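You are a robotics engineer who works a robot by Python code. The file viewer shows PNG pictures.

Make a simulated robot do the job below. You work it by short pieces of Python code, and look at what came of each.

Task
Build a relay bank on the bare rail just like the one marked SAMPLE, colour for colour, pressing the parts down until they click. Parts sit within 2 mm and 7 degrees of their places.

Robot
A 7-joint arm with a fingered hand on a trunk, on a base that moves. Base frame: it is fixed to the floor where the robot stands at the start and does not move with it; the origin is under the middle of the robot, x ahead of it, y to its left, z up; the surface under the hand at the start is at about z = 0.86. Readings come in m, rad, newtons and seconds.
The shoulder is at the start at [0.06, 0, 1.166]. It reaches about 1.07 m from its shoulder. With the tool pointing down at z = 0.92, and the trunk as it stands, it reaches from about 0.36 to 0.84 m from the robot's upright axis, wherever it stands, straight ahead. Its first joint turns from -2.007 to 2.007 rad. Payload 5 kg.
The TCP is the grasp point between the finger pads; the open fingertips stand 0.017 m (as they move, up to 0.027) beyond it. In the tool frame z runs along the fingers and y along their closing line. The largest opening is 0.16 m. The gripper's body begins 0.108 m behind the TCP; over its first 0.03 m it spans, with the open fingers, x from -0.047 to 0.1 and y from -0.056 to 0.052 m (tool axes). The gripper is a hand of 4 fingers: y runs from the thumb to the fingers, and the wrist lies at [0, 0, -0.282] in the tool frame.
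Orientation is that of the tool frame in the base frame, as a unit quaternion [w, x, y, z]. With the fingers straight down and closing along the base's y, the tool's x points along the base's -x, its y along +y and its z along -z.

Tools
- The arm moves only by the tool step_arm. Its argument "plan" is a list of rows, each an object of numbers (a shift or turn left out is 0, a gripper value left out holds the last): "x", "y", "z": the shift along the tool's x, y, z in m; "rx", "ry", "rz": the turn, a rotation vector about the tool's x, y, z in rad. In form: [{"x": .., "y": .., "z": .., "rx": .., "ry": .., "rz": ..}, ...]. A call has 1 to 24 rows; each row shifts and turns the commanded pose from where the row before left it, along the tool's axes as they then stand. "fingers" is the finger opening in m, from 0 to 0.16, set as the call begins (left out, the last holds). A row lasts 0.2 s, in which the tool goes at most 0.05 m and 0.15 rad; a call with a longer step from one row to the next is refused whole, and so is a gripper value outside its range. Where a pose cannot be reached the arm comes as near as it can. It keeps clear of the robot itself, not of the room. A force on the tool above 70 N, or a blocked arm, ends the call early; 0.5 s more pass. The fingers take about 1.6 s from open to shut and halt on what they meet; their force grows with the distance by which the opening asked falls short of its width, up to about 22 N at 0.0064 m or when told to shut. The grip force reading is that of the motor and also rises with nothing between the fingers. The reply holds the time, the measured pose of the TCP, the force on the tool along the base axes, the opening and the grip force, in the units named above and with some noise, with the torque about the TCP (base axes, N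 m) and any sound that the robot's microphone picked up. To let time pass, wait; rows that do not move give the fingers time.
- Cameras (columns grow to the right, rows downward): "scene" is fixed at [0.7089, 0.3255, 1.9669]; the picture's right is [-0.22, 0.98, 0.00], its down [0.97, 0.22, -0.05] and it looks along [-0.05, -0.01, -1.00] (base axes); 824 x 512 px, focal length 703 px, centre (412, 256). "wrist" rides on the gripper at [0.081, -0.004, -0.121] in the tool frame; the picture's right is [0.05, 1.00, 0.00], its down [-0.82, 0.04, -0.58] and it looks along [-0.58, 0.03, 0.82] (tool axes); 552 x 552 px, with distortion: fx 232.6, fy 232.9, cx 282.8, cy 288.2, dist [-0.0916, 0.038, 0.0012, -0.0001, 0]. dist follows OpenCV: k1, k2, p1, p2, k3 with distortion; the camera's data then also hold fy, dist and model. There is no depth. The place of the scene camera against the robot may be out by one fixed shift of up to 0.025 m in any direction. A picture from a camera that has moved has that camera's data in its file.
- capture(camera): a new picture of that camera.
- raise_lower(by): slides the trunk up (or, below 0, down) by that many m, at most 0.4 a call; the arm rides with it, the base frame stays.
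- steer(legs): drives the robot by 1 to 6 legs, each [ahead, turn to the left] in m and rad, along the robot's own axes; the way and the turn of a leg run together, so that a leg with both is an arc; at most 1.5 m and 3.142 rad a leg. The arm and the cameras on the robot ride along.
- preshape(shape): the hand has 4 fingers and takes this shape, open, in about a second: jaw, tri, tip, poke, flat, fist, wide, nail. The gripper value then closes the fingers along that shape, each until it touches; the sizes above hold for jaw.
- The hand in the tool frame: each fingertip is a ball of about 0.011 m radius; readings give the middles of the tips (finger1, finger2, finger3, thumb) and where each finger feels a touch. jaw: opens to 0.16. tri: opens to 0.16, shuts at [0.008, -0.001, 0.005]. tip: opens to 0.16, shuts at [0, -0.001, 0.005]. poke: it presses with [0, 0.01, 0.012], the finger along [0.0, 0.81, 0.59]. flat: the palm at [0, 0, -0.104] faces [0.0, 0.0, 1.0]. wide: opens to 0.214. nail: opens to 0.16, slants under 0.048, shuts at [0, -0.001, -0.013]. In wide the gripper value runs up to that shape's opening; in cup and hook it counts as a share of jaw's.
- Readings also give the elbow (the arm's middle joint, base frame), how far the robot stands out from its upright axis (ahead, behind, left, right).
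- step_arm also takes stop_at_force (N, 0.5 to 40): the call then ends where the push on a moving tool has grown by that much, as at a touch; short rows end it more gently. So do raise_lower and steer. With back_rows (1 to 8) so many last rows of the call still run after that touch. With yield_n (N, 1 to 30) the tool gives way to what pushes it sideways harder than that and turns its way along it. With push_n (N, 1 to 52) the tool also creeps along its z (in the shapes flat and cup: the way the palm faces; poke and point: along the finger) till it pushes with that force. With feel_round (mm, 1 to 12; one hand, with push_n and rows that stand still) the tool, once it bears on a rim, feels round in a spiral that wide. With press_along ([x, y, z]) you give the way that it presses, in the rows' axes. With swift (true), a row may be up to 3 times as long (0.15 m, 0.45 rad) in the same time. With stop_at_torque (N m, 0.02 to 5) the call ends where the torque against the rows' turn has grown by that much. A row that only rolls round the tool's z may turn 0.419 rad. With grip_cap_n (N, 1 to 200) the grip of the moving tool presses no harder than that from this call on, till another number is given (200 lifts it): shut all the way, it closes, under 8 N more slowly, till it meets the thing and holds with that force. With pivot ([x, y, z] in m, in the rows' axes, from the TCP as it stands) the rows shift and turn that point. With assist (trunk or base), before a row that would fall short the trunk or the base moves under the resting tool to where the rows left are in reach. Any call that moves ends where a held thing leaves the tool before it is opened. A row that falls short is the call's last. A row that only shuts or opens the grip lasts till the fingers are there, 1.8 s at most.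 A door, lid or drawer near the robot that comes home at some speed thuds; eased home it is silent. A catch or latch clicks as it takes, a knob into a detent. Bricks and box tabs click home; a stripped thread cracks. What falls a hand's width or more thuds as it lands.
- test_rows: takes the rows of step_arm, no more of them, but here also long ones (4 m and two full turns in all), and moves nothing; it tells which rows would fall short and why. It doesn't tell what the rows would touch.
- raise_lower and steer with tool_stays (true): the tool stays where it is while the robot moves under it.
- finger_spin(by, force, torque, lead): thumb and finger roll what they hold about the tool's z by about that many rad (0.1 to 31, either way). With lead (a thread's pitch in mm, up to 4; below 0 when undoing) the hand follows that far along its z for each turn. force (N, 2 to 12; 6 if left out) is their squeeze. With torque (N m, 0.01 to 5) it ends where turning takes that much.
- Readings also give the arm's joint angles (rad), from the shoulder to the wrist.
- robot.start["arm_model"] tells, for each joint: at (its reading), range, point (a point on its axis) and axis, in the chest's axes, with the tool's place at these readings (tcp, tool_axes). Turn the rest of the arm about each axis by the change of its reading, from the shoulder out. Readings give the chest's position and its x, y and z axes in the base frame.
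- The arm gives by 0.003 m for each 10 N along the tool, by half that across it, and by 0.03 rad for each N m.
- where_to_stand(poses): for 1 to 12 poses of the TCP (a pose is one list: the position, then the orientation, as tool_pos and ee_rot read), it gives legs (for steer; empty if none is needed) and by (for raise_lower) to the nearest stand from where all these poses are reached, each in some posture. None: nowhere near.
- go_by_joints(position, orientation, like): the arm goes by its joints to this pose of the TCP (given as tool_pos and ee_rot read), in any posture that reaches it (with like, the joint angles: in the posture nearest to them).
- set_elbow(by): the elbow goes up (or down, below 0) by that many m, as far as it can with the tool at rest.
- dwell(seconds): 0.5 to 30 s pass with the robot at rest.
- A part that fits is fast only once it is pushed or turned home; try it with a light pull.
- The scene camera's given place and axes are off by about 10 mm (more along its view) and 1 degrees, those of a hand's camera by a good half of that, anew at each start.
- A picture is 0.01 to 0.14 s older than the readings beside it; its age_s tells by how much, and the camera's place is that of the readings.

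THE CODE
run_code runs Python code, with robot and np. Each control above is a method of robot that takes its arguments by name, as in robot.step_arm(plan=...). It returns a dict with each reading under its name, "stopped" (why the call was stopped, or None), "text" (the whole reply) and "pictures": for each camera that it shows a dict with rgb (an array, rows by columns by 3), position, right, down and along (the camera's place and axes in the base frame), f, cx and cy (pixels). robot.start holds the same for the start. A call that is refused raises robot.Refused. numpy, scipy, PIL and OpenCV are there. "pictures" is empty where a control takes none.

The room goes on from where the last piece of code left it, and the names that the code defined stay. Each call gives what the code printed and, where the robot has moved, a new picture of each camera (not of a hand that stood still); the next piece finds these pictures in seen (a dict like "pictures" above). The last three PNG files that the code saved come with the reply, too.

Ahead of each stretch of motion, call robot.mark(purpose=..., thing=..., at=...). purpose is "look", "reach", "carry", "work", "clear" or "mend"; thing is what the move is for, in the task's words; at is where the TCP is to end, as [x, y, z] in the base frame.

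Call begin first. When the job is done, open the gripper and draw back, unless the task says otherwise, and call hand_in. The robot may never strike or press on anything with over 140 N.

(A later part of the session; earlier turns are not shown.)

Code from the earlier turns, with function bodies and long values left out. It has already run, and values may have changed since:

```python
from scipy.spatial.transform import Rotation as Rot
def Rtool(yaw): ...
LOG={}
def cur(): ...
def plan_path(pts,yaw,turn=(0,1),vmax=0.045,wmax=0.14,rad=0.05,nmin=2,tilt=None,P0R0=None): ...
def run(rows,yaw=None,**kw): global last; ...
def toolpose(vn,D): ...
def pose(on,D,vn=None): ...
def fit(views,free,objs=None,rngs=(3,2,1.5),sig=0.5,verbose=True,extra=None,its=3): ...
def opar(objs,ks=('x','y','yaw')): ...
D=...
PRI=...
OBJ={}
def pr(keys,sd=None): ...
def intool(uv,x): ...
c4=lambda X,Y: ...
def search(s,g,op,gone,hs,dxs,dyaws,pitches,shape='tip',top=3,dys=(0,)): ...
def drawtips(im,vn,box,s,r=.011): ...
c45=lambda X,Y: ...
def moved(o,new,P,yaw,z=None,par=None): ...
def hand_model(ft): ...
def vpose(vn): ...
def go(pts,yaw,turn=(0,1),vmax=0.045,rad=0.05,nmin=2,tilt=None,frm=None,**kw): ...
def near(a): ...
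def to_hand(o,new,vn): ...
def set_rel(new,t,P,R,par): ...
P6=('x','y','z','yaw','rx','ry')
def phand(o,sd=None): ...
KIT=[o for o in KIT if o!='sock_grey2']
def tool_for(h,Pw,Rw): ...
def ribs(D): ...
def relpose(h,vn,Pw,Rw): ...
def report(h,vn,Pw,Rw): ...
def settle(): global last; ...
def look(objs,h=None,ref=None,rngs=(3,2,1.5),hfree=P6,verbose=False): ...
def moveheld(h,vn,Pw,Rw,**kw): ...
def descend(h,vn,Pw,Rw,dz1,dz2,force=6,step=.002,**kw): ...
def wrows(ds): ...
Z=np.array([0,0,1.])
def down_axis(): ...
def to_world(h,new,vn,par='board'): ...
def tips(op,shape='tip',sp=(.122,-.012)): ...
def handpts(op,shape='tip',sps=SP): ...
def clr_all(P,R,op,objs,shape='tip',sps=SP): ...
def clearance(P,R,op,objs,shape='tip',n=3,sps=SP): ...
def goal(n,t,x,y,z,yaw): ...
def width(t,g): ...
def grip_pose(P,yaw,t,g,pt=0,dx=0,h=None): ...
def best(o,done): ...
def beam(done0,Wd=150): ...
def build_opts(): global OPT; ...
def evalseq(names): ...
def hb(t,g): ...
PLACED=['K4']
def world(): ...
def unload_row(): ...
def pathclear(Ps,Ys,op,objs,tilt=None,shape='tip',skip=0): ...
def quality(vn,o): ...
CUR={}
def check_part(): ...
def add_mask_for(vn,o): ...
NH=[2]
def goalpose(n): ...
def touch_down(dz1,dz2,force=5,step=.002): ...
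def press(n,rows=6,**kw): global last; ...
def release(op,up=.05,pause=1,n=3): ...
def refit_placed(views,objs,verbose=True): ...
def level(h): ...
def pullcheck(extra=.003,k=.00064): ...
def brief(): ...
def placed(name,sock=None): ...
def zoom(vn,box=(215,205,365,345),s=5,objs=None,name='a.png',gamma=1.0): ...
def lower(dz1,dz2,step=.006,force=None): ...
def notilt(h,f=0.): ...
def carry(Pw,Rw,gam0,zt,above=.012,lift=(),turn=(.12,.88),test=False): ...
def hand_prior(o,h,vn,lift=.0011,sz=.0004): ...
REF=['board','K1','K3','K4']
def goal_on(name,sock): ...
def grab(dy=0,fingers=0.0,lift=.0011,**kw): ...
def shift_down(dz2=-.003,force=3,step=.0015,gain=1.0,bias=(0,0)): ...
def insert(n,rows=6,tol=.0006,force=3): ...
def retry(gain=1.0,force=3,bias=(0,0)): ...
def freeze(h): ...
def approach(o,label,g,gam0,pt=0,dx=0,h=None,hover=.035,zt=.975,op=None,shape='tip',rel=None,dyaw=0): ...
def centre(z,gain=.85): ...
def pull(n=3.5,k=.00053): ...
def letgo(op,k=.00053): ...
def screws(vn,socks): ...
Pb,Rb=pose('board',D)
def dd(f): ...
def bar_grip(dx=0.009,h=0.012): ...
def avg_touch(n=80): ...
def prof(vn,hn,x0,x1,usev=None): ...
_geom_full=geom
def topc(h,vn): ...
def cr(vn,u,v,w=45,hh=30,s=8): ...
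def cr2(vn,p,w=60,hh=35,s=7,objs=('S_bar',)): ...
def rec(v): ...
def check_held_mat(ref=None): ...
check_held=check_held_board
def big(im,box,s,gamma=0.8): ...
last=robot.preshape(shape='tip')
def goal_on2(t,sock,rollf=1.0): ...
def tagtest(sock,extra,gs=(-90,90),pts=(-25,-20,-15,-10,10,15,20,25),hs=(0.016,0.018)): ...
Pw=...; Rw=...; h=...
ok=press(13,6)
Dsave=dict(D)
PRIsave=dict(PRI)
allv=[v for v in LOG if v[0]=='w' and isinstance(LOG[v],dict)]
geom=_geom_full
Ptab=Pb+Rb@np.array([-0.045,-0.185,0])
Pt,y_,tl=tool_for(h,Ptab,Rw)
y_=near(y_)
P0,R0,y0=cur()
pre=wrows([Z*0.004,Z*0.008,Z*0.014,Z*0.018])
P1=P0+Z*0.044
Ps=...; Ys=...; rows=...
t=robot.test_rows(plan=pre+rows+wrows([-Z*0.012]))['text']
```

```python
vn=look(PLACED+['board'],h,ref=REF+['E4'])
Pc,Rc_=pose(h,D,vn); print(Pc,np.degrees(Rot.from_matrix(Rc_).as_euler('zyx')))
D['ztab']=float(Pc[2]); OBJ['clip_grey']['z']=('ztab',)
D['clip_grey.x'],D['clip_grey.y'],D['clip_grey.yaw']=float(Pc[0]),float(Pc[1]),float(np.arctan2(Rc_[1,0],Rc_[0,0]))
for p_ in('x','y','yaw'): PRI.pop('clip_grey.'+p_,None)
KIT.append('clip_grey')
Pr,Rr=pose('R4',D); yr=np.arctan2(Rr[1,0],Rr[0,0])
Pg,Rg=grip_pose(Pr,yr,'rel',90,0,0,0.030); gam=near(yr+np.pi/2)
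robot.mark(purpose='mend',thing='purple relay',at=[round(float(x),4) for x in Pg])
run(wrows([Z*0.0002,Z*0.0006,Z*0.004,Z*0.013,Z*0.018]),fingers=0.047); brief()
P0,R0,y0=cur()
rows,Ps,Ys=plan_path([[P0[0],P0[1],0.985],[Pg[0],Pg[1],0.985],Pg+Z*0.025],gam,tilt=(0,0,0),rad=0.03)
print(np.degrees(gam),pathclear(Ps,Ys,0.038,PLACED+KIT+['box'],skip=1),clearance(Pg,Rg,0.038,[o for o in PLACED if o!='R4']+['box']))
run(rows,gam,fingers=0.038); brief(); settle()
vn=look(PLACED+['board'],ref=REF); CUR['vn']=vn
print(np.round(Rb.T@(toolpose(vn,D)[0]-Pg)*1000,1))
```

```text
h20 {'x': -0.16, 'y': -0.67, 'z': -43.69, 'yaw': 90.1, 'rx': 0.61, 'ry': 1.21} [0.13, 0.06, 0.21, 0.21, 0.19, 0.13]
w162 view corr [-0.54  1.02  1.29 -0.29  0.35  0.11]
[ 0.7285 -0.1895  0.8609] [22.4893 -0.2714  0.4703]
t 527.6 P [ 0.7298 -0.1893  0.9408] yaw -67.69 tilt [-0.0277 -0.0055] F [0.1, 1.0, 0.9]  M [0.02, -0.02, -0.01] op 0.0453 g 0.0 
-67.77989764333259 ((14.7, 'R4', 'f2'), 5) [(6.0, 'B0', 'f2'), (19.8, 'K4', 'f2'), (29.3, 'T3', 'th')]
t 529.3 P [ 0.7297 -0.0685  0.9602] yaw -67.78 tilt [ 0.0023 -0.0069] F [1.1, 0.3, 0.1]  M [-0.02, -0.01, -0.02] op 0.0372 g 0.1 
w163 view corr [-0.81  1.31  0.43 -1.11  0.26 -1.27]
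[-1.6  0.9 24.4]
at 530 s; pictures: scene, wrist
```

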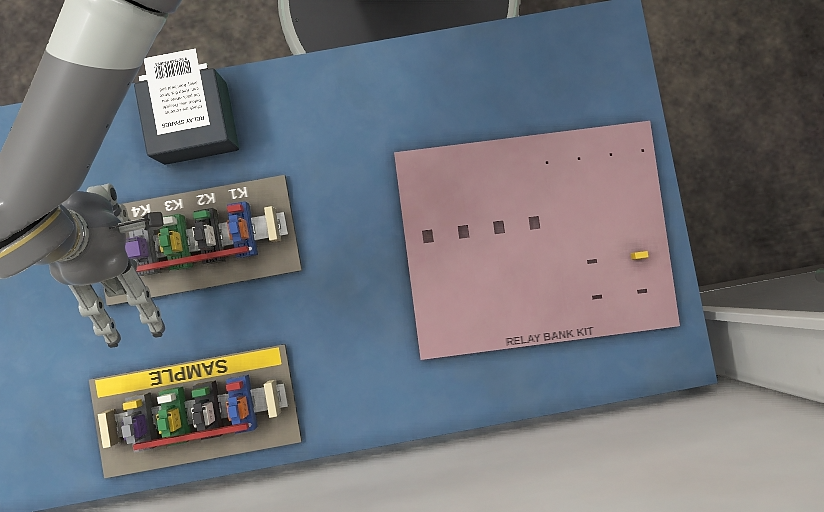

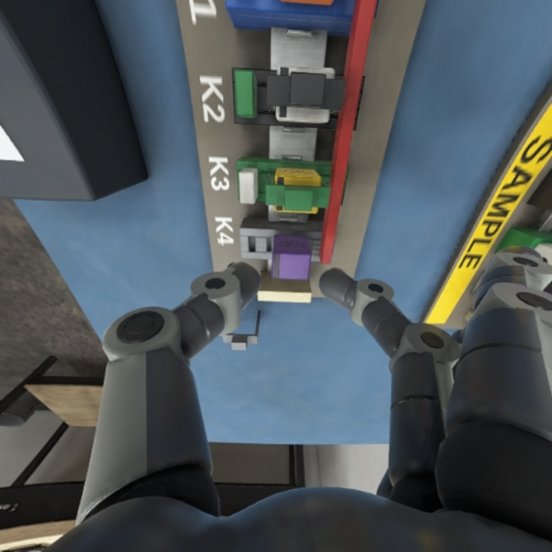

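```python
Pg2=Pg+Rtool(gam)[:,1]*0.0005
go([[Pg2[0],Pg2[1],Pg2[2]+0.014],Pg2],gam,frm=vn,vmax=0.009,rad=0.005,tilt=(0,0,0),stop_at_force=4)
run([{}],fingers=0.012); brief()
vn=look(PLACED+['board'],ref=REF)
h='h%d'%NH[0]; NH[0]+=1
hand_prior('R4',h,vn,0.0)
PLACED.remove('R4'); LOG[vn]['objs']=[o for o in LOG[vn]['objs'] if o!='R4']+[h]
Pw,Rw=goal_on2('rel','K4',0)
CUR.update(h_=h,vn=vn,Pw=Pw,Rw=Rw,label='purple relay',t='rel',g=90)
sd=fit([vn],opar([h],P6),[h],(2.5,1.5,1.2),verbose=False); phand(h,sd); report(h,vn,Pw,Rw)
robot.mark(purpose='work',thing='purple relay',at=[round(float(x),4) for x in Pg-Z*0.0013])
ok=press(18,7); print(ok); check_held()
```

```text
t 531.2 P [ 0.733  -0.0675  0.9356] yaw -67.69 tilt [0.0006 0.0045] F [0.1, -0.3, -0.6]  M [0.04, 0.01, -0.02] op 0.0372 g 0.1 
t 533.0 P [ 0.7314 -0.0681  0.9348] yaw -67.68 tilt [0.     0.0046] F [0.0, 0.2, -0.5] [0.0, -0.05, -0.18] M [0.03, -0.05, -0.03] op 0.0258 g 21.8 
    ['touch: [-, [-0.0002, 0.0136, 0.0044], -, [0.0002, -0.0145, 0.0037]]']
w164 view corr [-0.78  0.51  0.8  -1.52 -0.05 -0.4 ]
h21 {'x': 0.52, 'y': -0.29, 'z': -34.06, 'yaw': -90.41, 'rx': 0.06, 'ry': -0.93} [0.28, 0.22, 0.35, 0.58, 0.57, 0.41]
offset mm [-0.23  0.42  1.58] deg [-0.21 -0.93 -0.84]
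t 534.6 P [ 0.7315 -0.068   0.9324] yaw -67.70 tilt [-0.0047 -0.0017] F [-3.8, 1.9, 17.7] [-2.59, 1.1, 12.4] M [-0.01, 0.03, 0.02] op 0.0276 g 22.3 
    ['touch: [-, [0.0, 0.0131, 0.0046], -, [0.0001, -0.0154, 0.0026]]']
False
h21 {'x': 1.1, 'y': -0.3, 'z': -33.81, 'yaw': -89.53, 'rx': -0.87, 'ry': -0.58} [0.41, 0.23, 0.34, 0.6, 0.77, 0.42]
w165 view corr [-0.23  0.95  1.58 -0.74  0.45 -0.47]
quality (83, 0.77, 0.25)
offset mm [-0.49  1.28 -1.07] deg [-0.67 -0.3   0.05]
at 535 s; pictures: scene, wrist
```

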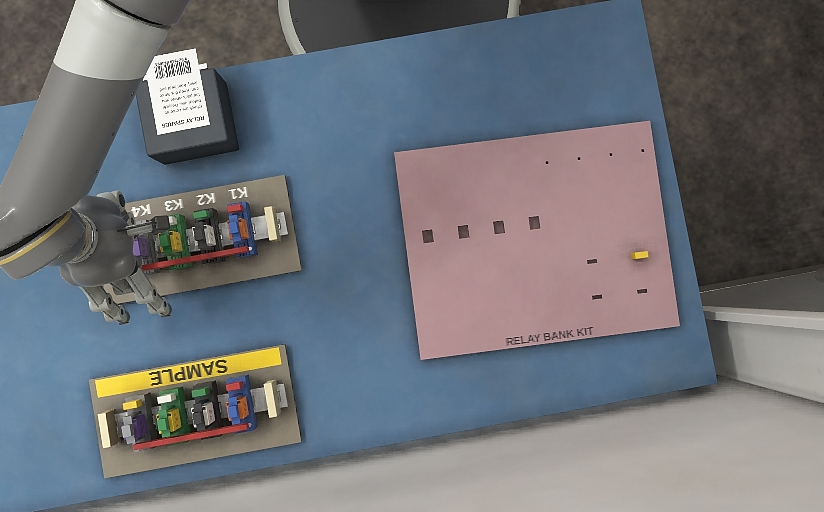

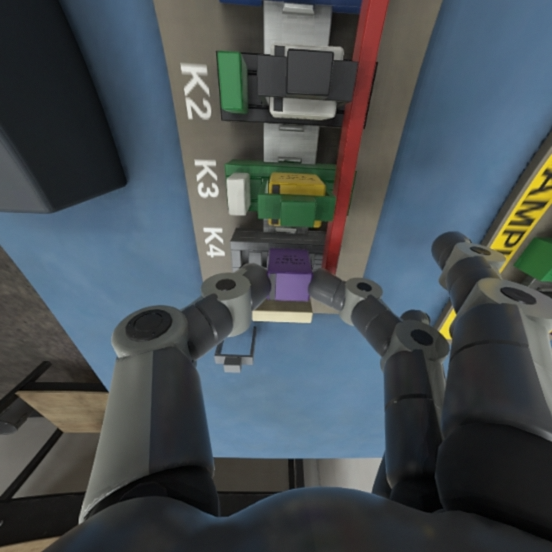

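```python
F=np.array(last['contact_force'])
d=np.r_[F[:2]*0.00018,F[2]*0.00053]
run(wrows([d*0.5,d*0.5,Z*0.0006,Z*0,Z*0])); brief(); check_held()
f=last['mean force'][2]
if f>-2.5:
    run(wrows([Z*(3.0+f)*0.00053,Z*0,Z*0,Z*0])); brief(); check_held()
```

```text
t 535.7 P [ 0.7311 -0.0682  0.9327] yaw -67.64 tilt [-0.0033  0.0016] F [0.9, -0.3, 3.6] [1.57, 0.53, 3.24] M [-0.02, -0.05, 0.05] op 0.0273 g 22.1 
    ['touch: [-, [0.0001, 0.0134, 0.0048], -, [0.0006, -0.0154, 0.0027]]']
h21 {'x': 0.73, 'y': -0.42, 'z': -33.79, 'yaw': -90.06, 'rx': -0.66, 'ry': -0.92} [0.33, 0.21, 0.35, 0.6, 0.73, 0.4]
w166 view corr [-1.61  0.79  0.64 -0.67 -1.38  0.24]
quality (95, 0.78, 0.27)
offset mm [-0.27  0.48 -0.41] deg [-0.75 -0.76 -0.42]
t 536.6 P [ 0.7312 -0.068   0.9331] yaw -67.66 tilt [-0.0025  0.0035] F [3.0, 0.2, -0.5] [1.97, 0.41, -0.23] M [0.03, -0.1, 0.04] op 0.0272 g 21.9 
    ['touch: [-, [0.0001, 0.0137, 0.0051], -, [0.0001, -0.0155, 0.0037]]']
h21 {'x': 0.74, 'y': -0.33, 'z': -34.01, 'yaw': -90.23, 'rx': -0.47, 'ry': -0.92} [0.26, 0.21, 0.35, 0.56, 0.55, 0.4]
w167 view corr [-0.21  0.53  0.59 -0.35 -0.86 -0.15]
quality (103, 0.74, 0.25)
offset mm [-0.28  0.27 -0.08] deg [-0.6  -0.78 -0.61]
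at 537 s; pictures: scene, wrist
```

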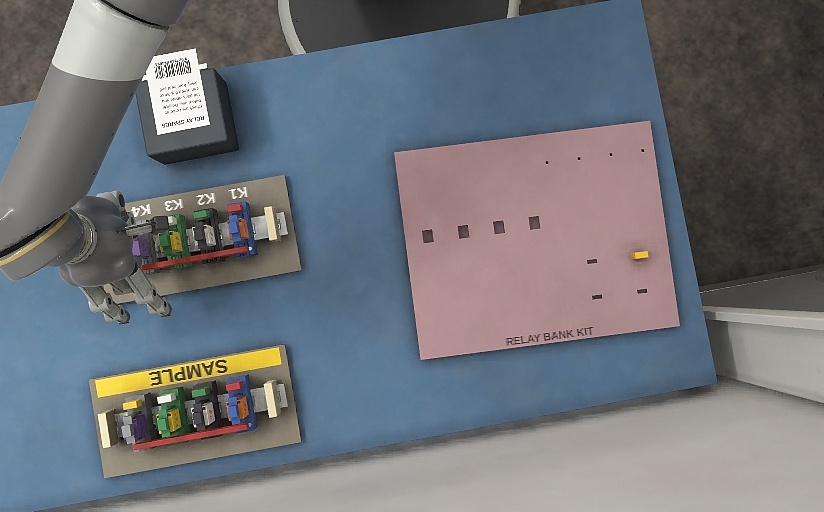

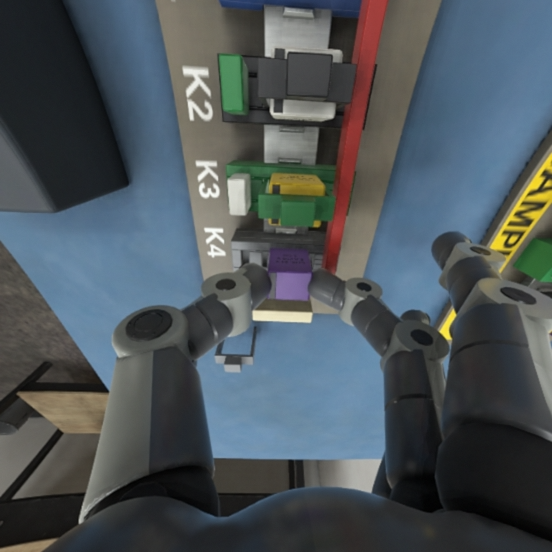

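```python
run(wrows([Z*0.0011+np.array([0.0004,0,0]),Z*0.0011,Z*0,Z*0,Z*0])); brief(); check_held()
```

```text
t 537.7 P [ 0.7317 -0.068   0.9342] yaw -67.68 tilt [-0.0015  0.004 ] F [1.1, 0.6, -1.0] [0.75, -0.08, -0.76] M [0.01, -0.04, 0.03] op 0.027 g 22.1 
    ['touch: [-, [0.0009, 0.0136, 0.0055], -, [0.0007, -0.0148, 0.0036]]']
h21 {'x': 0.58, 'y': -0.41, 'z': -34.03, 'yaw': -90.06, 'rx': -0.21, 'ry': -0.94} [0.28, 0.21, 0.36, 0.58, 0.64, 0.4]
w168 view corr [-0.27  0.55  0.57 -0.22 -0.82 -0.05]
quality (102, 0.72, 0.29)
offset mm [-0.34  0.12  0.35] deg [-0.39 -0.85 -0.46]
at 538 s; pictures: scene, wrist
```

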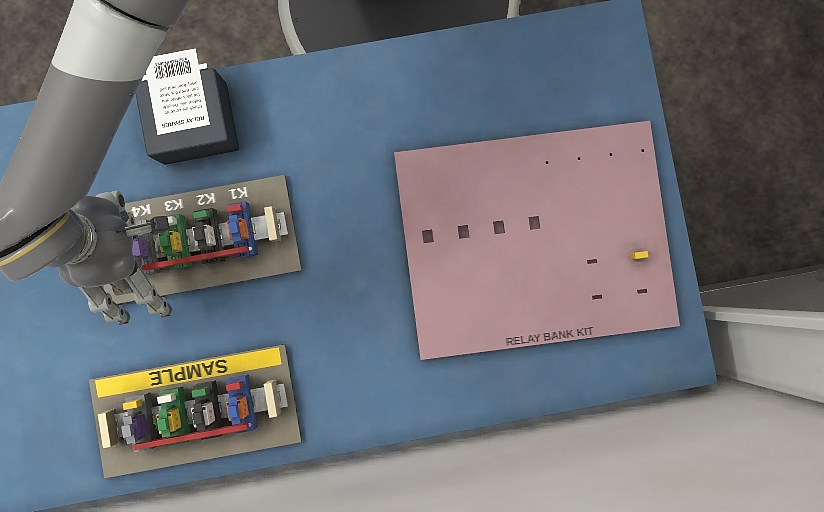

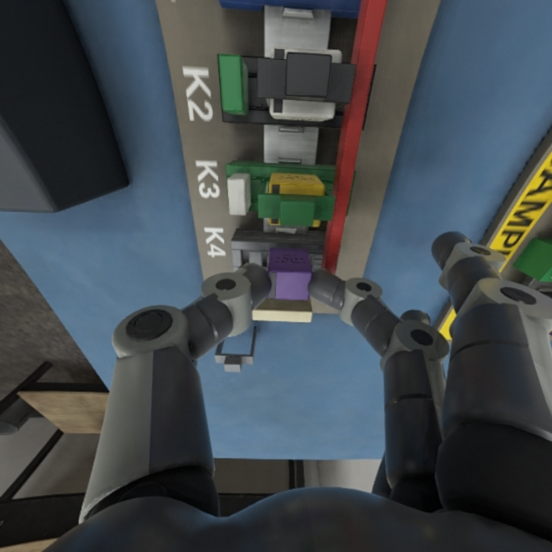

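```python
run(wrows([Z*0.001,Z*0.001,Z*0,Z*0,Z*0])); brief(); check_held()
```

```text
t 538.8 P [ 0.7316 -0.0678  0.9346] yaw -67.75 tilt [-0.0001  0.0032] F [-0.1, -1.2, -3.1] [0.28, 0.02, -3.22] M [0.01, -0.04, 0.03] op 0.0266 g 22.1 
    ['touch: [-, [0.0002, 0.0131, 0.0041], -, [-0.0002, -0.0145, 0.0035]]']
h21 {'x': 0.48, 'y': -0.87, 'z': -34.03, 'yaw': -90.08, 'rx': 0.14, 'ry': -1.76} [0.28, 0.19, 0.35, 0.57, 0.6, 0.36]
w169 view corr [-0.38  1.16  1.   -0.95  0.31 -1.35]
quality (107, 0.72, 0.21)
offset mm [-0.23  0.18  2.11] deg [ 0.02 -1.76 -0.54]
at 539 s; pictures: scene, wrist
```

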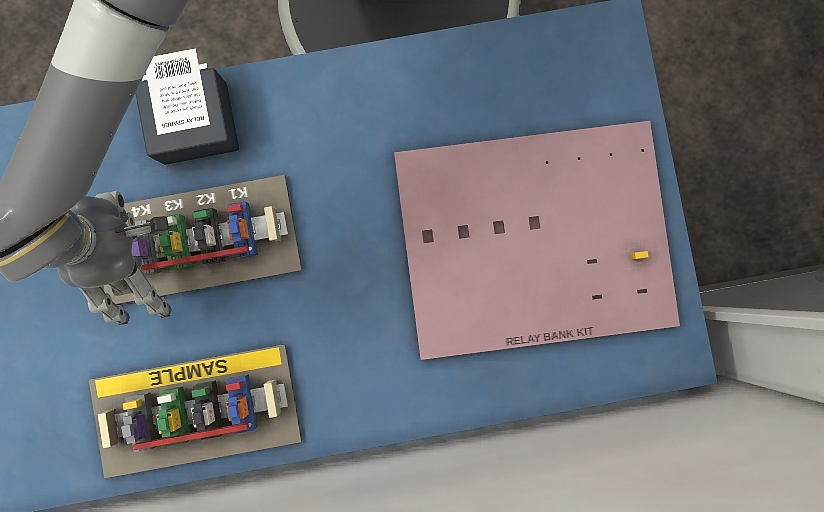

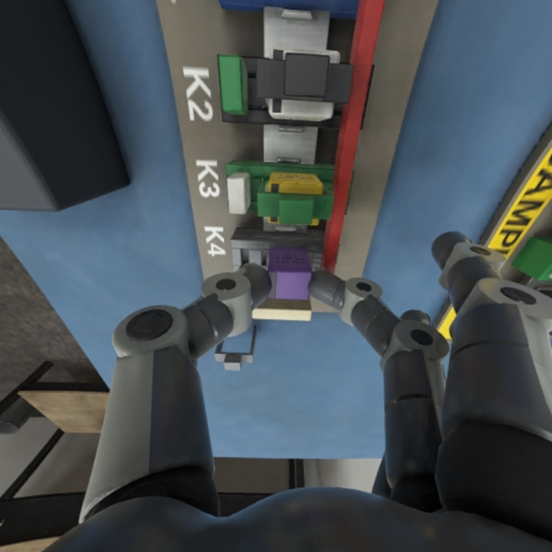

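```python
robot.mark(purpose='mend',thing='purple relay',at=[0.7315,-0.068,0.9328])
run(wrows([Z*0.0015]*7+[Z*0,Z*0]),stop_at_force=10); brief(); check_held()
```

```text
t 541.3 P [ 0.7308 -0.0675  0.9498] yaw -67.70 tilt [-0.0002  0.0031] F [0.3, -0.7, -0.2] [0.06, -0.17, -0.44] M [0.01, 0.0, -0.01] op 0.0263 g 22.3 
    ['touch: [-, [0.0002, 0.0137, 0.0046], -, [-0.0003, -0.014, 0.0023]]', 'heard: pop']
h21 {'x': 0.74, 'y': -0.78, 'z': -34.02, 'yaw': -89.48, 'rx': -0.5, 'ry': -1.6} [0.25, 0.25, 0.31, 0.5, 0.52, 0.49]
w170 view corr [-0.76  1.2   1.1  -1.47  0.71 -2.41]
quality (104, 0.71, 0.28)
offset mm [ 0.48 -0.05 16.32] deg [-0.58 -1.59  0.15]
at 541 s; pictures: scene, wrist
```

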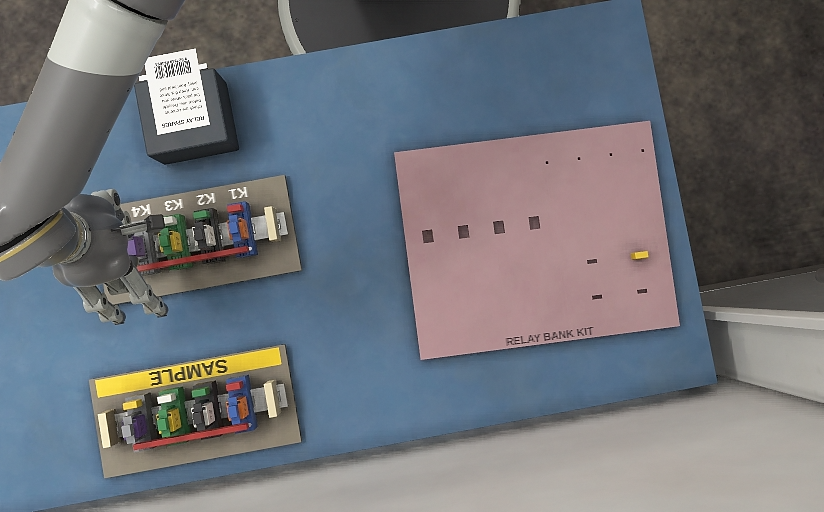

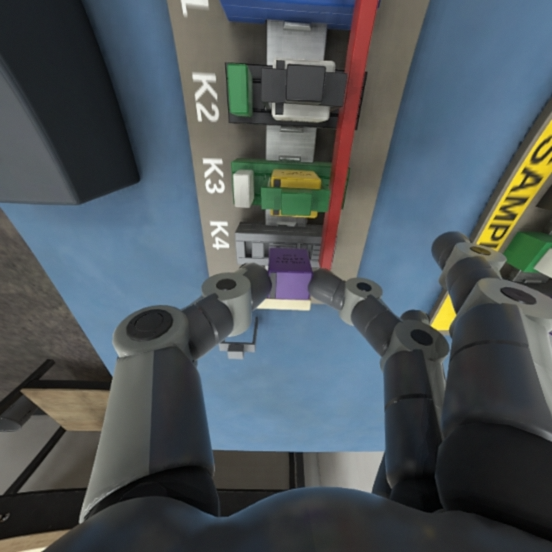

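```python
print(CUR.keys(), h)
print(PLACED)
print(KIT)
print(cur())
```

```text
dict_keys(['o', 'label', 'g', 'pt', 'dx', 'h', 'gam', 'op', 't', 'shape', 'vn', 'h_', 'Pw', 'Rw', 'snap']) h21
['K4', 'K3', 'K1', 'R3', 'C3', 'T3', 'E4', 'R1', 'C1', 'K2', 'B0', 'E1', 'R2', 'C2', 'T2', 'T1']
['tag_yellow', 'clip_grey']
(array([ 0.7308, -0.0675,  0.9498]), array([[-0.3795,  0.9252, -0.001 ],
       [ 0.9252,  0.3795,  0.003 ],
       [ 0.0031,  0.0002, -1.    ]]), np.float64(-1.1815485377108361))
at 541 s; pictures: none, as the robot has not moved
```

```python
robot.mark(purpose='mend', thing='purple relay', at=[0.7308,-0.0675,0.935])
centre(.0095)
```

```text
t 542.3 P [ 0.7322 -0.0683  0.942 ] yaw -67.67 tilt [-0.0004  0.0033] F [0.1, 0.0, -0.4] [-0.03, 0.16, -0.4] M [-0.01, 0.02, -0.01] op 0.0263 g 21.6 
    ['touch: [-, [-0.0001, 0.0136, 0.0048], -, [0.0005, -0.0137, 0.004]]']
h21 {'x': 0.43, 'y': -0.64, 'z': -34.07, 'yaw': -89.76, 'rx': -0.99, 'ry': -1.38} [0.23, 0.29, 0.33, 0.54, 0.49, 0.55]
w171 view corr [-0.52 -0.12  1.09 -0.27 -0.25 -0.3 ]
quality (104, 0.67, 0.35)
offset mm [ 0.02 -0.04  8.25] deg [-1.13 -1.42 -0.18]
at 542 s; pictures: scene, wrist
```

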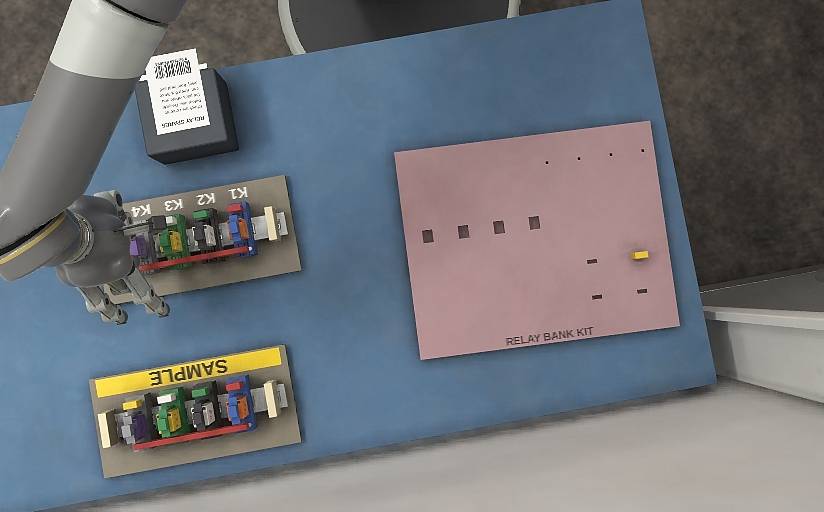

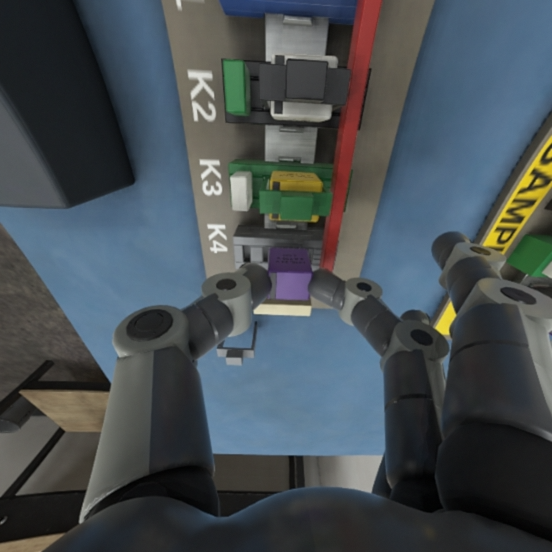

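```python
shift_down(gain=.85)
```

```text
t 544.0 P [ 0.7315 -0.0679  0.9396] yaw -67.66 tilt [-0.0007  0.0026] F [-0.7, -0.2, 0.6]  M [0.02, 0.0, 0.02] op 0.0266 g 22.4 STOP stopped in row 6: the force on the tool changed by as much as was aske
    ['touch: [-, [-0.0004, 0.0148, 0.0051], -, [-0.0008, -0.0139, 0.0034]]']
h21 {'x': 0.44, 'y': -0.46, 'z': -34.03, 'yaw': -89.56, 'rx': -0.99, 'ry': -1.04} [0.25, 0.22, 0.34, 0.57, 0.51, 0.43]
w172 view corr [ 0.12  0.17  0.08 -0.3  -0.15 -0.55]
quality (102, 0.74, 0.26)
offset mm [-0.51 -0.31  5.36] deg [-1.13 -1.    0.02]
at 544 s; pictures: scene, wrist
```

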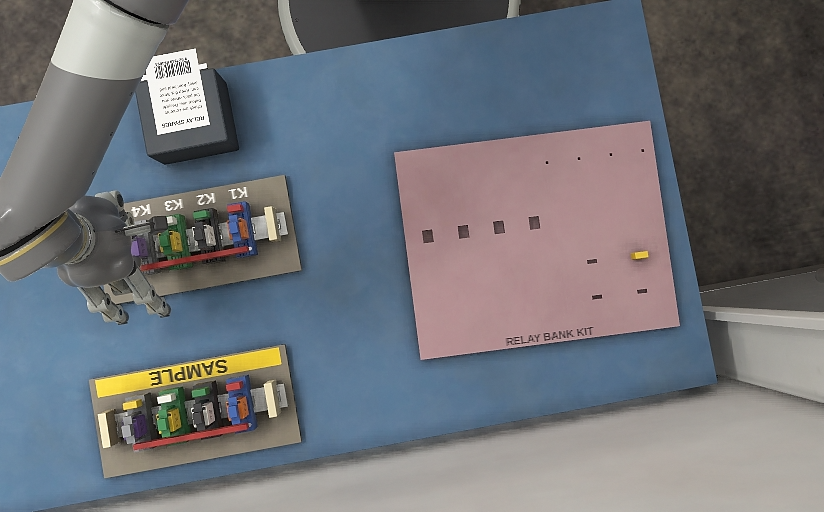

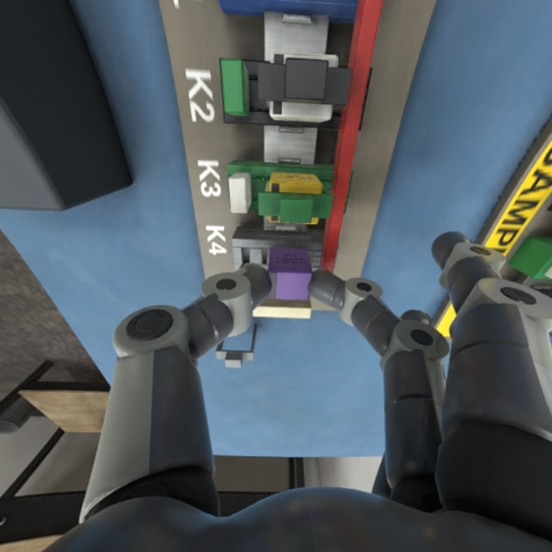

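```python
robot.mark(purpose='work', thing='purple relay', at=[0.7315,-0.0679,0.933])
press(18,6)
```

```text
t 545.5 P [ 0.7315 -0.0666  0.9327] yaw -67.69 tilt [-0.0036 -0.0011] F [-1.8, 0.7, 15.8] [-0.96, -0.32, 9.82] M [-0.06, 0.05, 0.0] op 0.027 g 22.2 
    ['touch: [-, [0.0002, 0.013, 0.0049], -, [0.0002, -0.0148, 0.003]]', 'heard: snap']
at 545 s; pictures: scene, wrist
```

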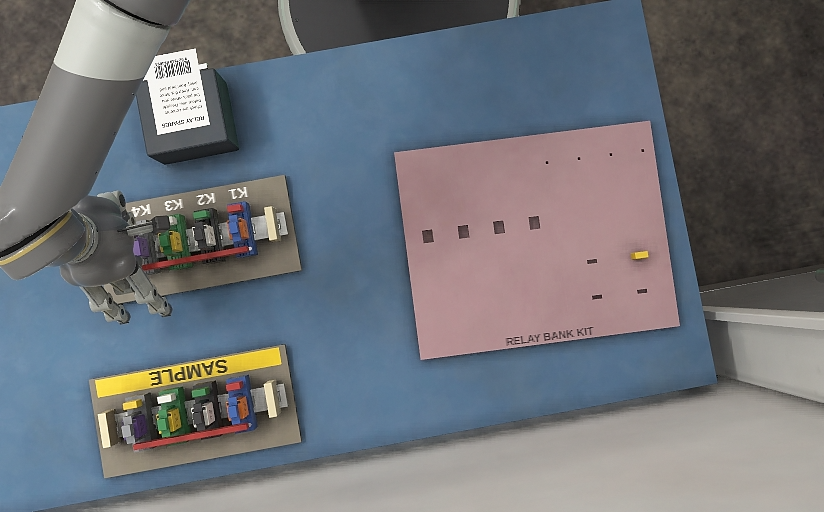

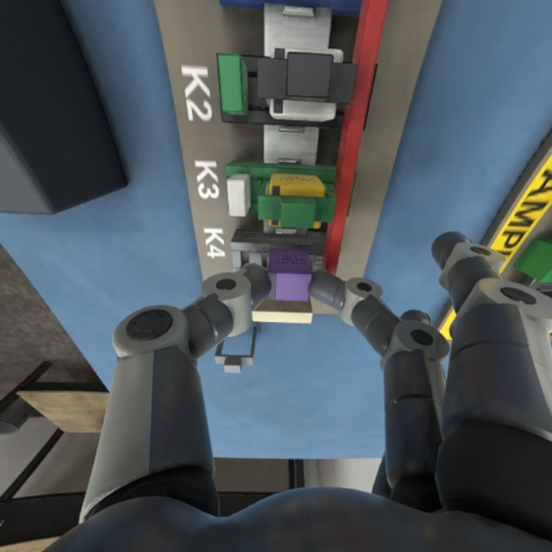

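```python
dd(pull) if False else None
r=check_held() if False else None
try:
    print(CUR['vn'], CUR['h_'])
    dd(press)
except Exception as e: print(e)
```

```text
w172 h21
press : robot step_arm () rows * n down_axis () ('plan', 'push_n', 'press_along') kw () =>last; brief () 'snap' last 'text' [] <POP_JUMP_IF_> 'click' last 'text' [] RET
at 545 s; pictures: none, as the robot has not moved
```

```python
dd(pull); dd(check_held); dd(letgo); dd(placed); dd(report); dd(shift_down)
```

```text
pull : np array last 'contact_force' [] () =>F; max 0 F 2 [] () F 2 =>; F np array 0.00025 0.00025 k () * Z n, k * * + =>d; run wrows d 0.5 * d 0.5 * d 0 * d 0 * () () brief () last 'mean force' [] 2 [] =>f; 'pop' last 'text' [] =>pop; pop <POP_JUMP_IF_> f, n 0.6 * <POP_JUMP_IF_> run wrows Z n, f + * k * Z 0 * Z 0 * () () brief () last 'mean force' [] 2 [] =>f; 'pop' last 'text' [] =>pop; pop <POP_JUMP_IF_> f -1.8 =>ok; print ok <POP_JUMP_IF_> 'held' <JUMP_FORWARD> 'NOT HELD' f () ok RET 

check_held : CUR =>c; look PLACED 'board' + c 'h_' [] REF ('ref',) () =>vn, vn; c 'vn' =>; print 'quality' quality vn, c 'h_' [] () () report c 'h_' [] vn, c 'Pw' [] c 'Rw' [] () RET 

letgo : cur () 0 [] =>P0; robot mark 'clear' CUR 'label' [] P0 Z 0.035 * + x =>x; round float x () 4 () <JUMP_BACKWAR> =>x; ('purpose', 'thing', 'at') () min 0 last get 'mean force' last 'contact_force' [] () 2 [] () =>f; run wrows Z min f, k * -0.001 () * Z 0.001 * Z 0.004 * Z 0.013 * Z 0.018 * () op ('fingers',) () brief () last 'stopped' [] <POP_JUMP_IF_> 'touch' last 'text' [] <POP_JUMP_IF_> 'pop' last 'text' [] <POP_JUMP_IF_>  RET =>x; 

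placed : CUR =>c; to_world c 'h_' [] name, c 'vn' [] () PLACED append name () pose 'board' D () =>Pb, Rb; Rb T c 'Pw' [] Pb - @ =>Pg; float Pg 2 [] () D name '.z' + =>; 0.0 D name '.rx' + =>; D name '.ry' + =>; float np clip D name '.x' + [] Pg 0 [] 0.0004 - Pg 0 [] 0.0004 + () () D name '.x' + =>; float np clip D name '.y' + [] Pg 1 [] 0.0003 - Pg 1 [] 0.0003 + () () D name '.y' + =>; D name '.z' + [] 0.0005 PRI name '.z' + =>; phand name () RET 

report : relpose h, vn Pw, Rw () =>d, e; print 'offset mm' np round d 1000.0 * 2 () 'deg' np round np degrees e () 2 () () d, e RET 

shift_down : CUR =>c; relpose c 'h_' [] c 'vn' [] c 'Pw' [] c 'Rw' [] () =>d, e; d np r_ bias 0 [] - =>d; robot mark 'work' c 'label' [] cur () 0 [] c 'Rw' [] d @ - x =>x; round float x () 4 () <JUMP_BACKWAR> =>x; ('purpose', 'thing', 'at') () c 'Rw' [] d 0 [] d 1 [] 0 @ gain * =>side; int np ceil d 2 [] dz2 - step / () () =>n; wrows side Z 0.0003 * - Z 0.0007 * Z step * n * + () =>rows; abs e 2 [] () 0.008 <POP_JUMP_IF_> cur () 1 [] =>R, R; T Z e 2 [] * @ =>t, rows; 0 [] update float t 0 [] () float t 1 [] () float t 2 [] () ('rx', 'ry', 'rz') () run rows, force ('stop_at_force',) () 'snap' last 'text' [] c 'snap' =>; brief () check_held () RET =>x;
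at 545 s; pictures: none, as the robot has not moved
```

```python
check_held()
```

```text
h21 {'x': 0.94, 'y': -0.35, 'z': -33.79, 'yaw': -89.83, 'rx': -0.98, 'ry': -0.81} [0.42, 0.24, 0.34, 0.6, 0.79, 0.44]
w173 view corr [-0.79  0.34  0.28 -0.75 -0.42  0.7 ]
quality (84, 0.74, 0.24)
offset mm [-0.36  0.46 -1.05] deg [-0.98 -0.65 -0.24]
at 545 s; pictures: none, as the robot has not moved
```

```python
ok=pull(2.5)
check_held()
```

```text
t 546.3 P [ 0.7315 -0.0673  0.934 ] yaw -67.68 tilt [-0.0003  0.0036] F [2.2, -2.1, -1.4] [2.37, -1.62, -0.27] M [-0.05, -0.03, -0.02] op 0.0269 g 21.8 
    ['touch: [-, [0.0001, 0.0132, 0.0052], -, [-0.0001, -0.0151, 0.0028]]']
t 547.0 P [ 0.7312 -0.0669  0.9343] yaw -67.67 tilt [-0.0006  0.0038] F [3.1, -1.5, -2.8] [2.5, -1.84, -2.73] M [-0.02, -0.09, -0.01] op 0.0268 g 22.0 
    ['touch: [-, [-0.0006, 0.0135, 0.0044], -, [0.0001, -0.015, 0.0029]]']
held -2.73
h21 {'x': 0.94, 'y': -0.31, 'z': -33.88, 'yaw': -90.15, 'rx': -0.15, 'ry': -0.85} [0.24, 0.21, 0.34, 0.58, 0.51, 0.39]
w174 view corr [-0.47  1.15  1.26 -1.13 -0.41  0.36]
quality (103, 0.75, 0.24)
offset mm [-0.24 -0.64  0.17] deg [-0.33 -0.82 -0.52]
at 547 s; pictures: scene, wrist
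```

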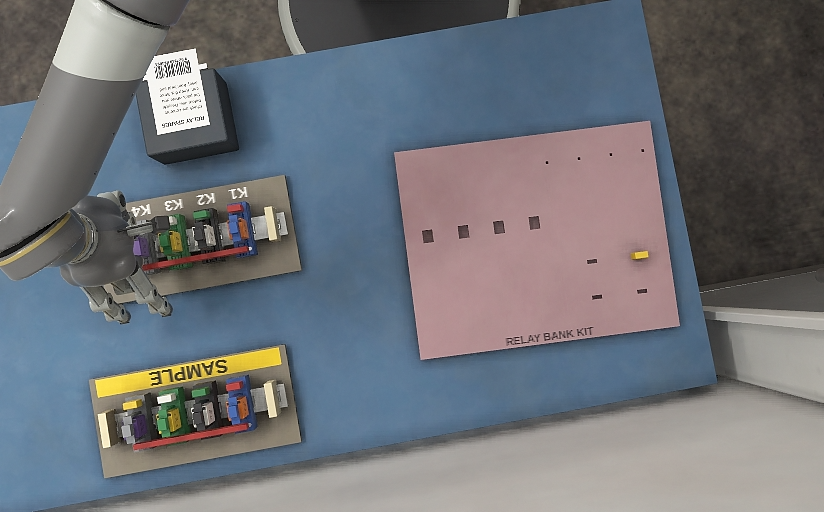

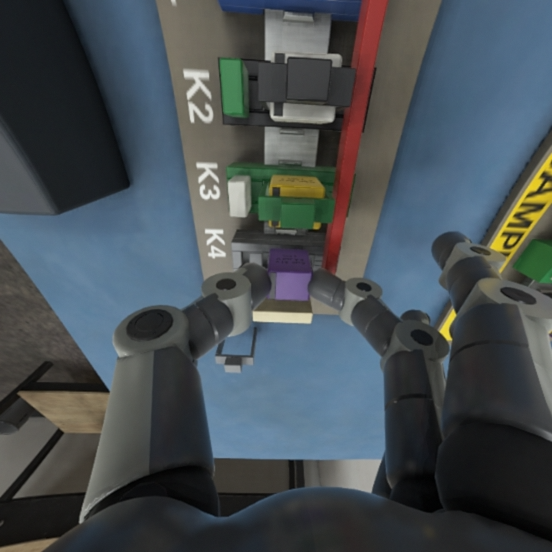

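```python
press(12,4)
check_held()
```

```text
t 548.0 P [ 0.7313 -0.0676  0.932 ] yaw -67.74 tilt [-0.0031 -0.0007] F [-0.4, -1.0, 11.7] [0.14, -0.64, 9.34] M [-0.02, 0.01, 0.0] op 0.0269 g 21.8 
    ['touch: [-, [0.0, 0.0131, 0.0049], -, [-0.0007, -0.0146, 0.0033]]']
h21 {'x': 0.94, 'y': -0.41, 'z': -33.75, 'yaw': -89.85, 'rx': -0.91, 'ry': -0.9} [0.41, 0.23, 0.34, 0.6, 0.79, 0.42]
w175 view corr [0.12 0.22 1.13 0.38 0.45 0.22]
quality (84, 0.73, 0.25)
offset mm [-0.26  0.09 -0.71] deg [-0.8  -0.76 -0.26]
at 548 s; pictures: scene, wrist
```

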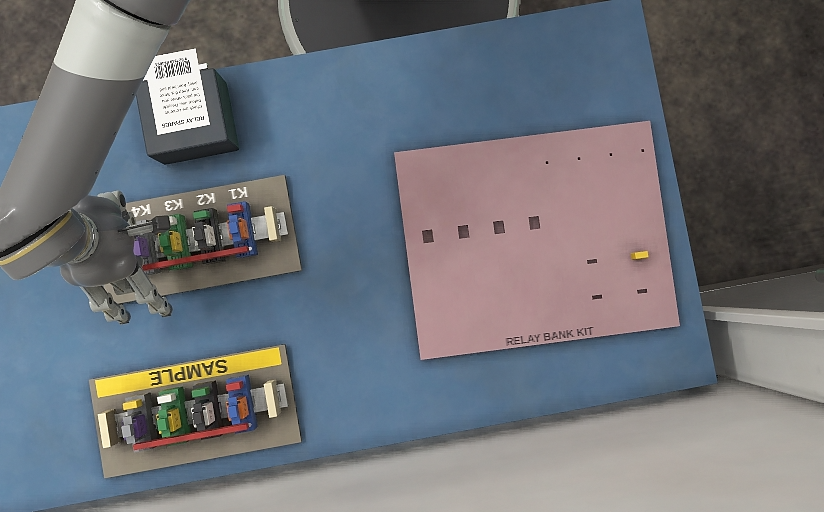

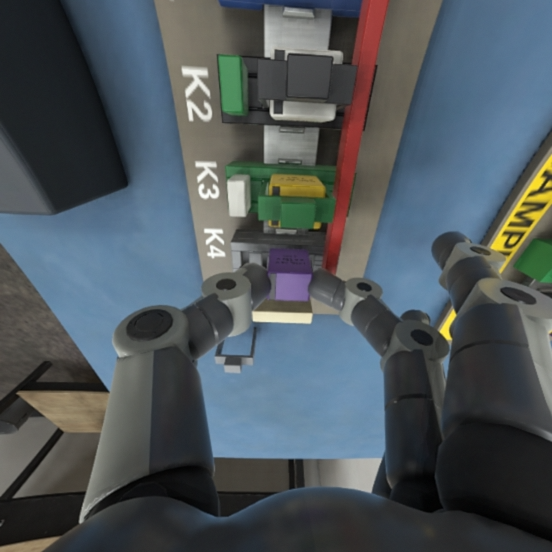

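```python
robot.mark(purpose='clear', thing='purple relay', at=[0.7313,-0.0676,0.968])
F=np.array(last['contact_force'])
run(wrows([Z*(F[2]-2.5)*.00053, Z*0, Z*0])); brief()
```

```text
t 548.7 P [ 0.7309 -0.0674  0.9321] yaw -67.69 tilt [-0.0017  0.0016] F [1.9, -2.4, 3.4] [1.5, -2.06, 3.35] M [0.04, -0.02, -0.01] op 0.0268 g 22.0 
    ['touch: [-, [0.0005, 0.0133, 0.0046], -, [0.0002, -0.0152, 0.0032]]']
at 549 s; pictures: scene, wrist
```

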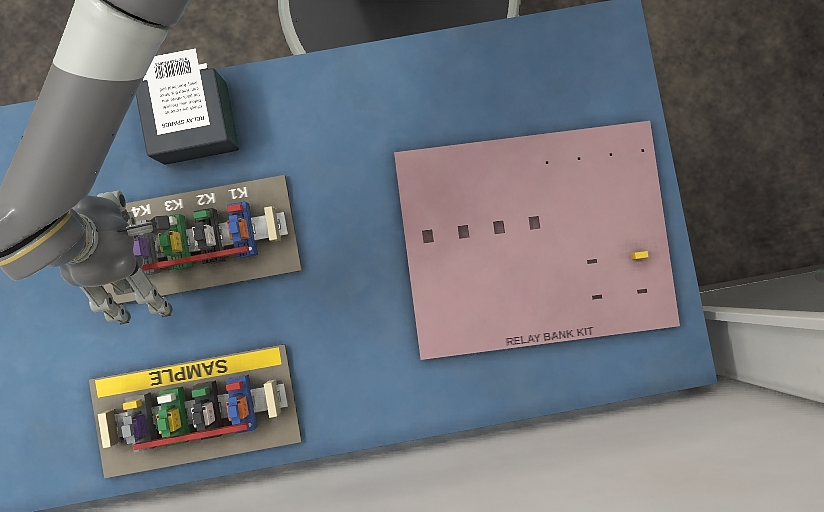

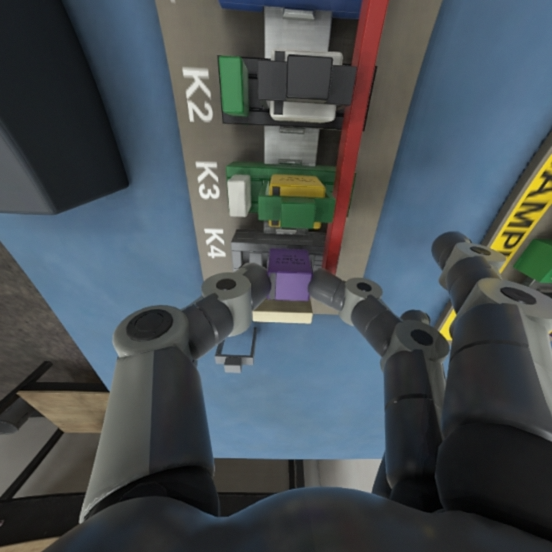

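```python
check_held()
placed('R4')
run(wrows([Z*0, Z*.001, Z*.005, Z*.013, Z*.018]), fingers=.040); brief()
dd(look); dd(fit)
```

```text
h21 {'x': 0.76, 'y': -0.38, 'z': -33.76, 'yaw': -90.08, 'rx': -0.57, 'ry': -0.88} [0.24, 0.22, 0.35, 0.58, 0.55, 0.41]
w176 view corr [-0.2   0.53  1.49 -0.08 -0.7   0.79]
quality (102, 0.77, 0.26)
offset mm [-0.22 -0.37 -0.17] deg [-0.55 -0.81 -0.44]
R4 {'x': 2.22, 'y': -75.02, 'z': 27.87, 'yaw': 179.56, 'rx': 0.0, 'ry': 0.0} 
t 551.4 P [ 0.7309 -0.0668  0.9681] yaw -67.70 tilt [0.0001 0.0016] F [-0.3, -0.8, -0.2]  M [0.04, 0.02, 0.01] op 0.0394 g 0.0 
look : 'w%d' NV 0 [] % =>vn; NV 0 [] 1 += =>; snap vn () list objs () h <POP_JUMP_IF_> h <JUMP_FORWARD> + LOG vn [] 'objs' =>; fit vn vpar vn () ref <POP_JUMP_IF_> objs rngs, verbose ('objs', 'rngs', 'verbose') () =>sd; h <POP_JUMP_IF_> fit vn opar h hfree () h rngs, verbose ('objs', 'rngs', 'verbose') () =>sd; phand h, sd () print vn 'view corr' np round vpar vn () k =>k; D k [] 1000.0 * <JUMP_BACKWAR> =>k; 2 () () vn RET =>k; 

fit : free k =>k, k; <JUMP_BACKWAR> =>free; =>k; enumerate free () i k =>i, k; k, i <JUMP_BACKWAR> =>idx; =>i; =>k; free =>k; D setdefault k 0.0 () <JUMP_BACKWAR> rngs =>rng; views vn o m =>vn; measure vn D objs, rng () items () =>o, m; vn, o m <JUMP_BACKWAR> <JUMP_BACKWAR> =>o; =>vn; =>m; =>dep; M =>vn, o; =>m; Track D () =>T; block vn, o m T () dep append T used k =>k, k; idx <JUMP_BACKWAR> <JUMP_BACKWAR> =>k; () <JUMP_BACKWAR> range its () =>it; =>cache; M vn o m =>vn, o; =>m; block vn, o m D cache () <JUMP_BACKWAR> =>o; =>vn; =>m; zip R0 dep () r dp =>r; =>dp; np zeros len r () len dp () () <JUMP_BACKWAR> =>r; =>dp; free =>k; dict D () =>D2; D2 k [] 1e-06 += =>; =>cache; enumerate M () =>b; =>vn, o; =>m; k dep b [] <POP_JUMP_IF_> <JUMP_BACKWAR> vn, o m D2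 cache () R0 b [] - 1e-06 / Js b [] None None dep b [] index k () =>; <JUMP_BACKWAR> <JUMP_BACKWAR> np zeros len free () 2 * () =>Hh; np zeros len free () () =>g; zip M R0 Js dep () =>vn, o; =>m; =>r; =>J; =>dp; m 'w' [] sig 2 ** / 1 r 0.25 rng * / 2 ** + / =>w; dp k =>k, idx; k [] <JUMP_BACKWAR> =>k; Hh np ix_ ii ii () [] J T J w None None None [] * @ += =>; g ii [] J T w r * @ += =>; <JUMP_BACKWAR> free =>k; prior k () =>mu; =>s; Hh idx, k [] idx, k [] [] 1 s 2 ** / += =>; g idx, k [] [] D k [] mu - s 2 ** / += =>; <JUMP_BACKWAR> extra <POP_JUMP_IF_> extra D () =>e0; np zeros len e0 () len free () () =>Je; free =>k; dict D () =>D2; D2 k [] 1e-06 += =>; extra D2 () e0 - 1e-06 / Je None None idx, k [] =>; <JUMP_BACKWAR> Hh Je T Je @ += =>Hh; g Je T e0 @ += =>g; linalg solve Hh g () =>dx; free =>k; D k [] dx idx, k [] [] += =>; <JUMP_BACKWAR> <JUMP_BACKWAR> <JUMP_BACKWAR> dict zip free np sqrt np diag np linalg inv Hh () () () () () =>sd; verbose <POP_JUMP_IF_> views =>vn; np concatenate 0 zip M R0 () v o m r =>v; =>o, m; =>r; v vn <JUMP_BACKWAR> <JUMP_BACKWAR> =>r; =>m; =>o; =>v; + () =>r; print vn len r () 'med %.2f' np median np abs r () () % '; ' ('end',) () <JUMP_BACKWAR> print () RET =>k; =>k; =>i; =>m; =>o; =>vn; =>k; =>m; =>o; =>vn; =>dp; =>r; =>k; =>r; =>m; =>o; =>v;
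at 551 s; pictures: scene, wrist
```

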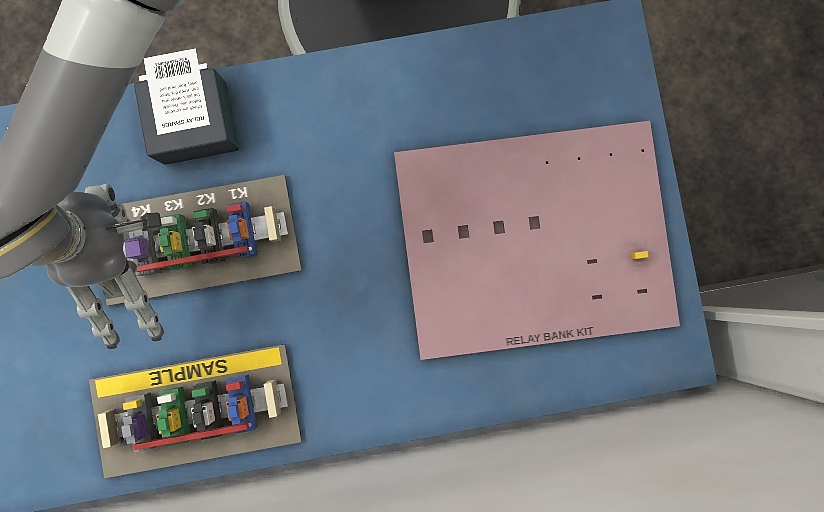

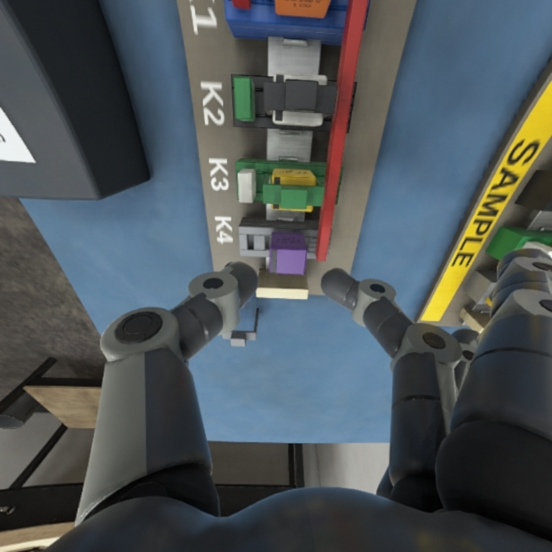

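```python
vn=look([p for p in PLACED if p!='R4']+['board'],ref=REF)
print(vn, geom is _geom_full)
_g=geom
def geom(*a,**k):
    g=_geom_full(*a,**k)
    return (g[0],[]) if a and a[0]=='rel' else g
import inspect
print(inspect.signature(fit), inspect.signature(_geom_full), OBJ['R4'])
```

```text
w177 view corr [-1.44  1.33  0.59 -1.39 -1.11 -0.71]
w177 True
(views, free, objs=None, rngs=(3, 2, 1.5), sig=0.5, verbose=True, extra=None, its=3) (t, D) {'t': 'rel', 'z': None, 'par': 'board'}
at 551 s; pictures: none, as the robot has not moved
```

```python
Dsave=dict(D); PRIsave=dict(PRI)
for o in ['R4','R3']:
    PRI[o+'.z']=(D[o+'.z'],0.005)
    sd=fit([vn],[o+'.z',o+'.x',o+'.y'],objs=[o],verbose=True)
    phand(o,sd)
D.clear(); D.update(Dsave); PRI.clear(); PRI.update(PRIsave)
print({k:round(v*1000,2) for k,v in D.items() if k[:2] in('R4','R3','K4','K3') and k[-1] in 'xyz' and k[-2]=='.'})
```

```text
w177 1 med 0.00; 
R4 {'x': 2.22, 'y': -75.02, 'z': 27.87, 'yaw': 179.56, 'rx': 0.0, 'ry': 0.0} [10.0, 10.0, 5.0]
w177 79 med 0.09; 
R3 {'x': 2.44, 'y': -25.03, 'z': 30.4, 'yaw': 180.16, 'rx': 0.54, 'ry': -0.34} [0.08, 0.11, 0.59]
{'K4.x': 0.1, 'K4.y': -75.3, 'K4.z': np.float64(1.41), 'K3.x': np.float64(0.55), 'K3.y': np.float64(-25.07), 'K3.z': np.float64(1.58), 'R3.x': np.float64(2.39), 'R3.y': np.float64(-25.56), 'R3.z': np.float64(28.35), 'R4.x': 2.22, 'R4.y': -75.02, 'R4.z': 27.87}
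at 551 s; pictures: none, as the robot has not moved
```

```python
LOG[vn]['objs'].append('R4')
print(LOG['w176']['objs'], LOG[vn]['objs'])
Dsave=dict(D); PRIsave=dict(PRI)
for o in ['R4','R3']:
    PRI[o+'.z']=(D[o+'.z'],0.005)
    sd=fit([vn],[o+'.z',o+'.x',o+'.y'],objs=[o],verbose=True)
    phand(o,sd)
D.clear(); D.update(Dsave); PRI.clear(); PRI.update(PRIsave)
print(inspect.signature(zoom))
```

```text
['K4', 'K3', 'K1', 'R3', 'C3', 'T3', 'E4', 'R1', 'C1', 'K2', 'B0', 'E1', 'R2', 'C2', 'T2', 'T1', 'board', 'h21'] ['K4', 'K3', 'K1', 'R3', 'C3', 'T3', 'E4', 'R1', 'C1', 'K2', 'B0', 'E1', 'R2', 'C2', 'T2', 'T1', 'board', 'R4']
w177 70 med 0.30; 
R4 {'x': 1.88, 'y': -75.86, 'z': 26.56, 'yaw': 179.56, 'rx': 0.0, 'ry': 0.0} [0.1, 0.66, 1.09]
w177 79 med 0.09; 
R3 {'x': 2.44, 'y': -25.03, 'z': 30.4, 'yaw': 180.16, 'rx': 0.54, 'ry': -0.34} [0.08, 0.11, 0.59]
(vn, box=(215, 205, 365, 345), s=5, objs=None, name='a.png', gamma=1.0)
at 551 s; pictures: none, as the robot has not moved
```

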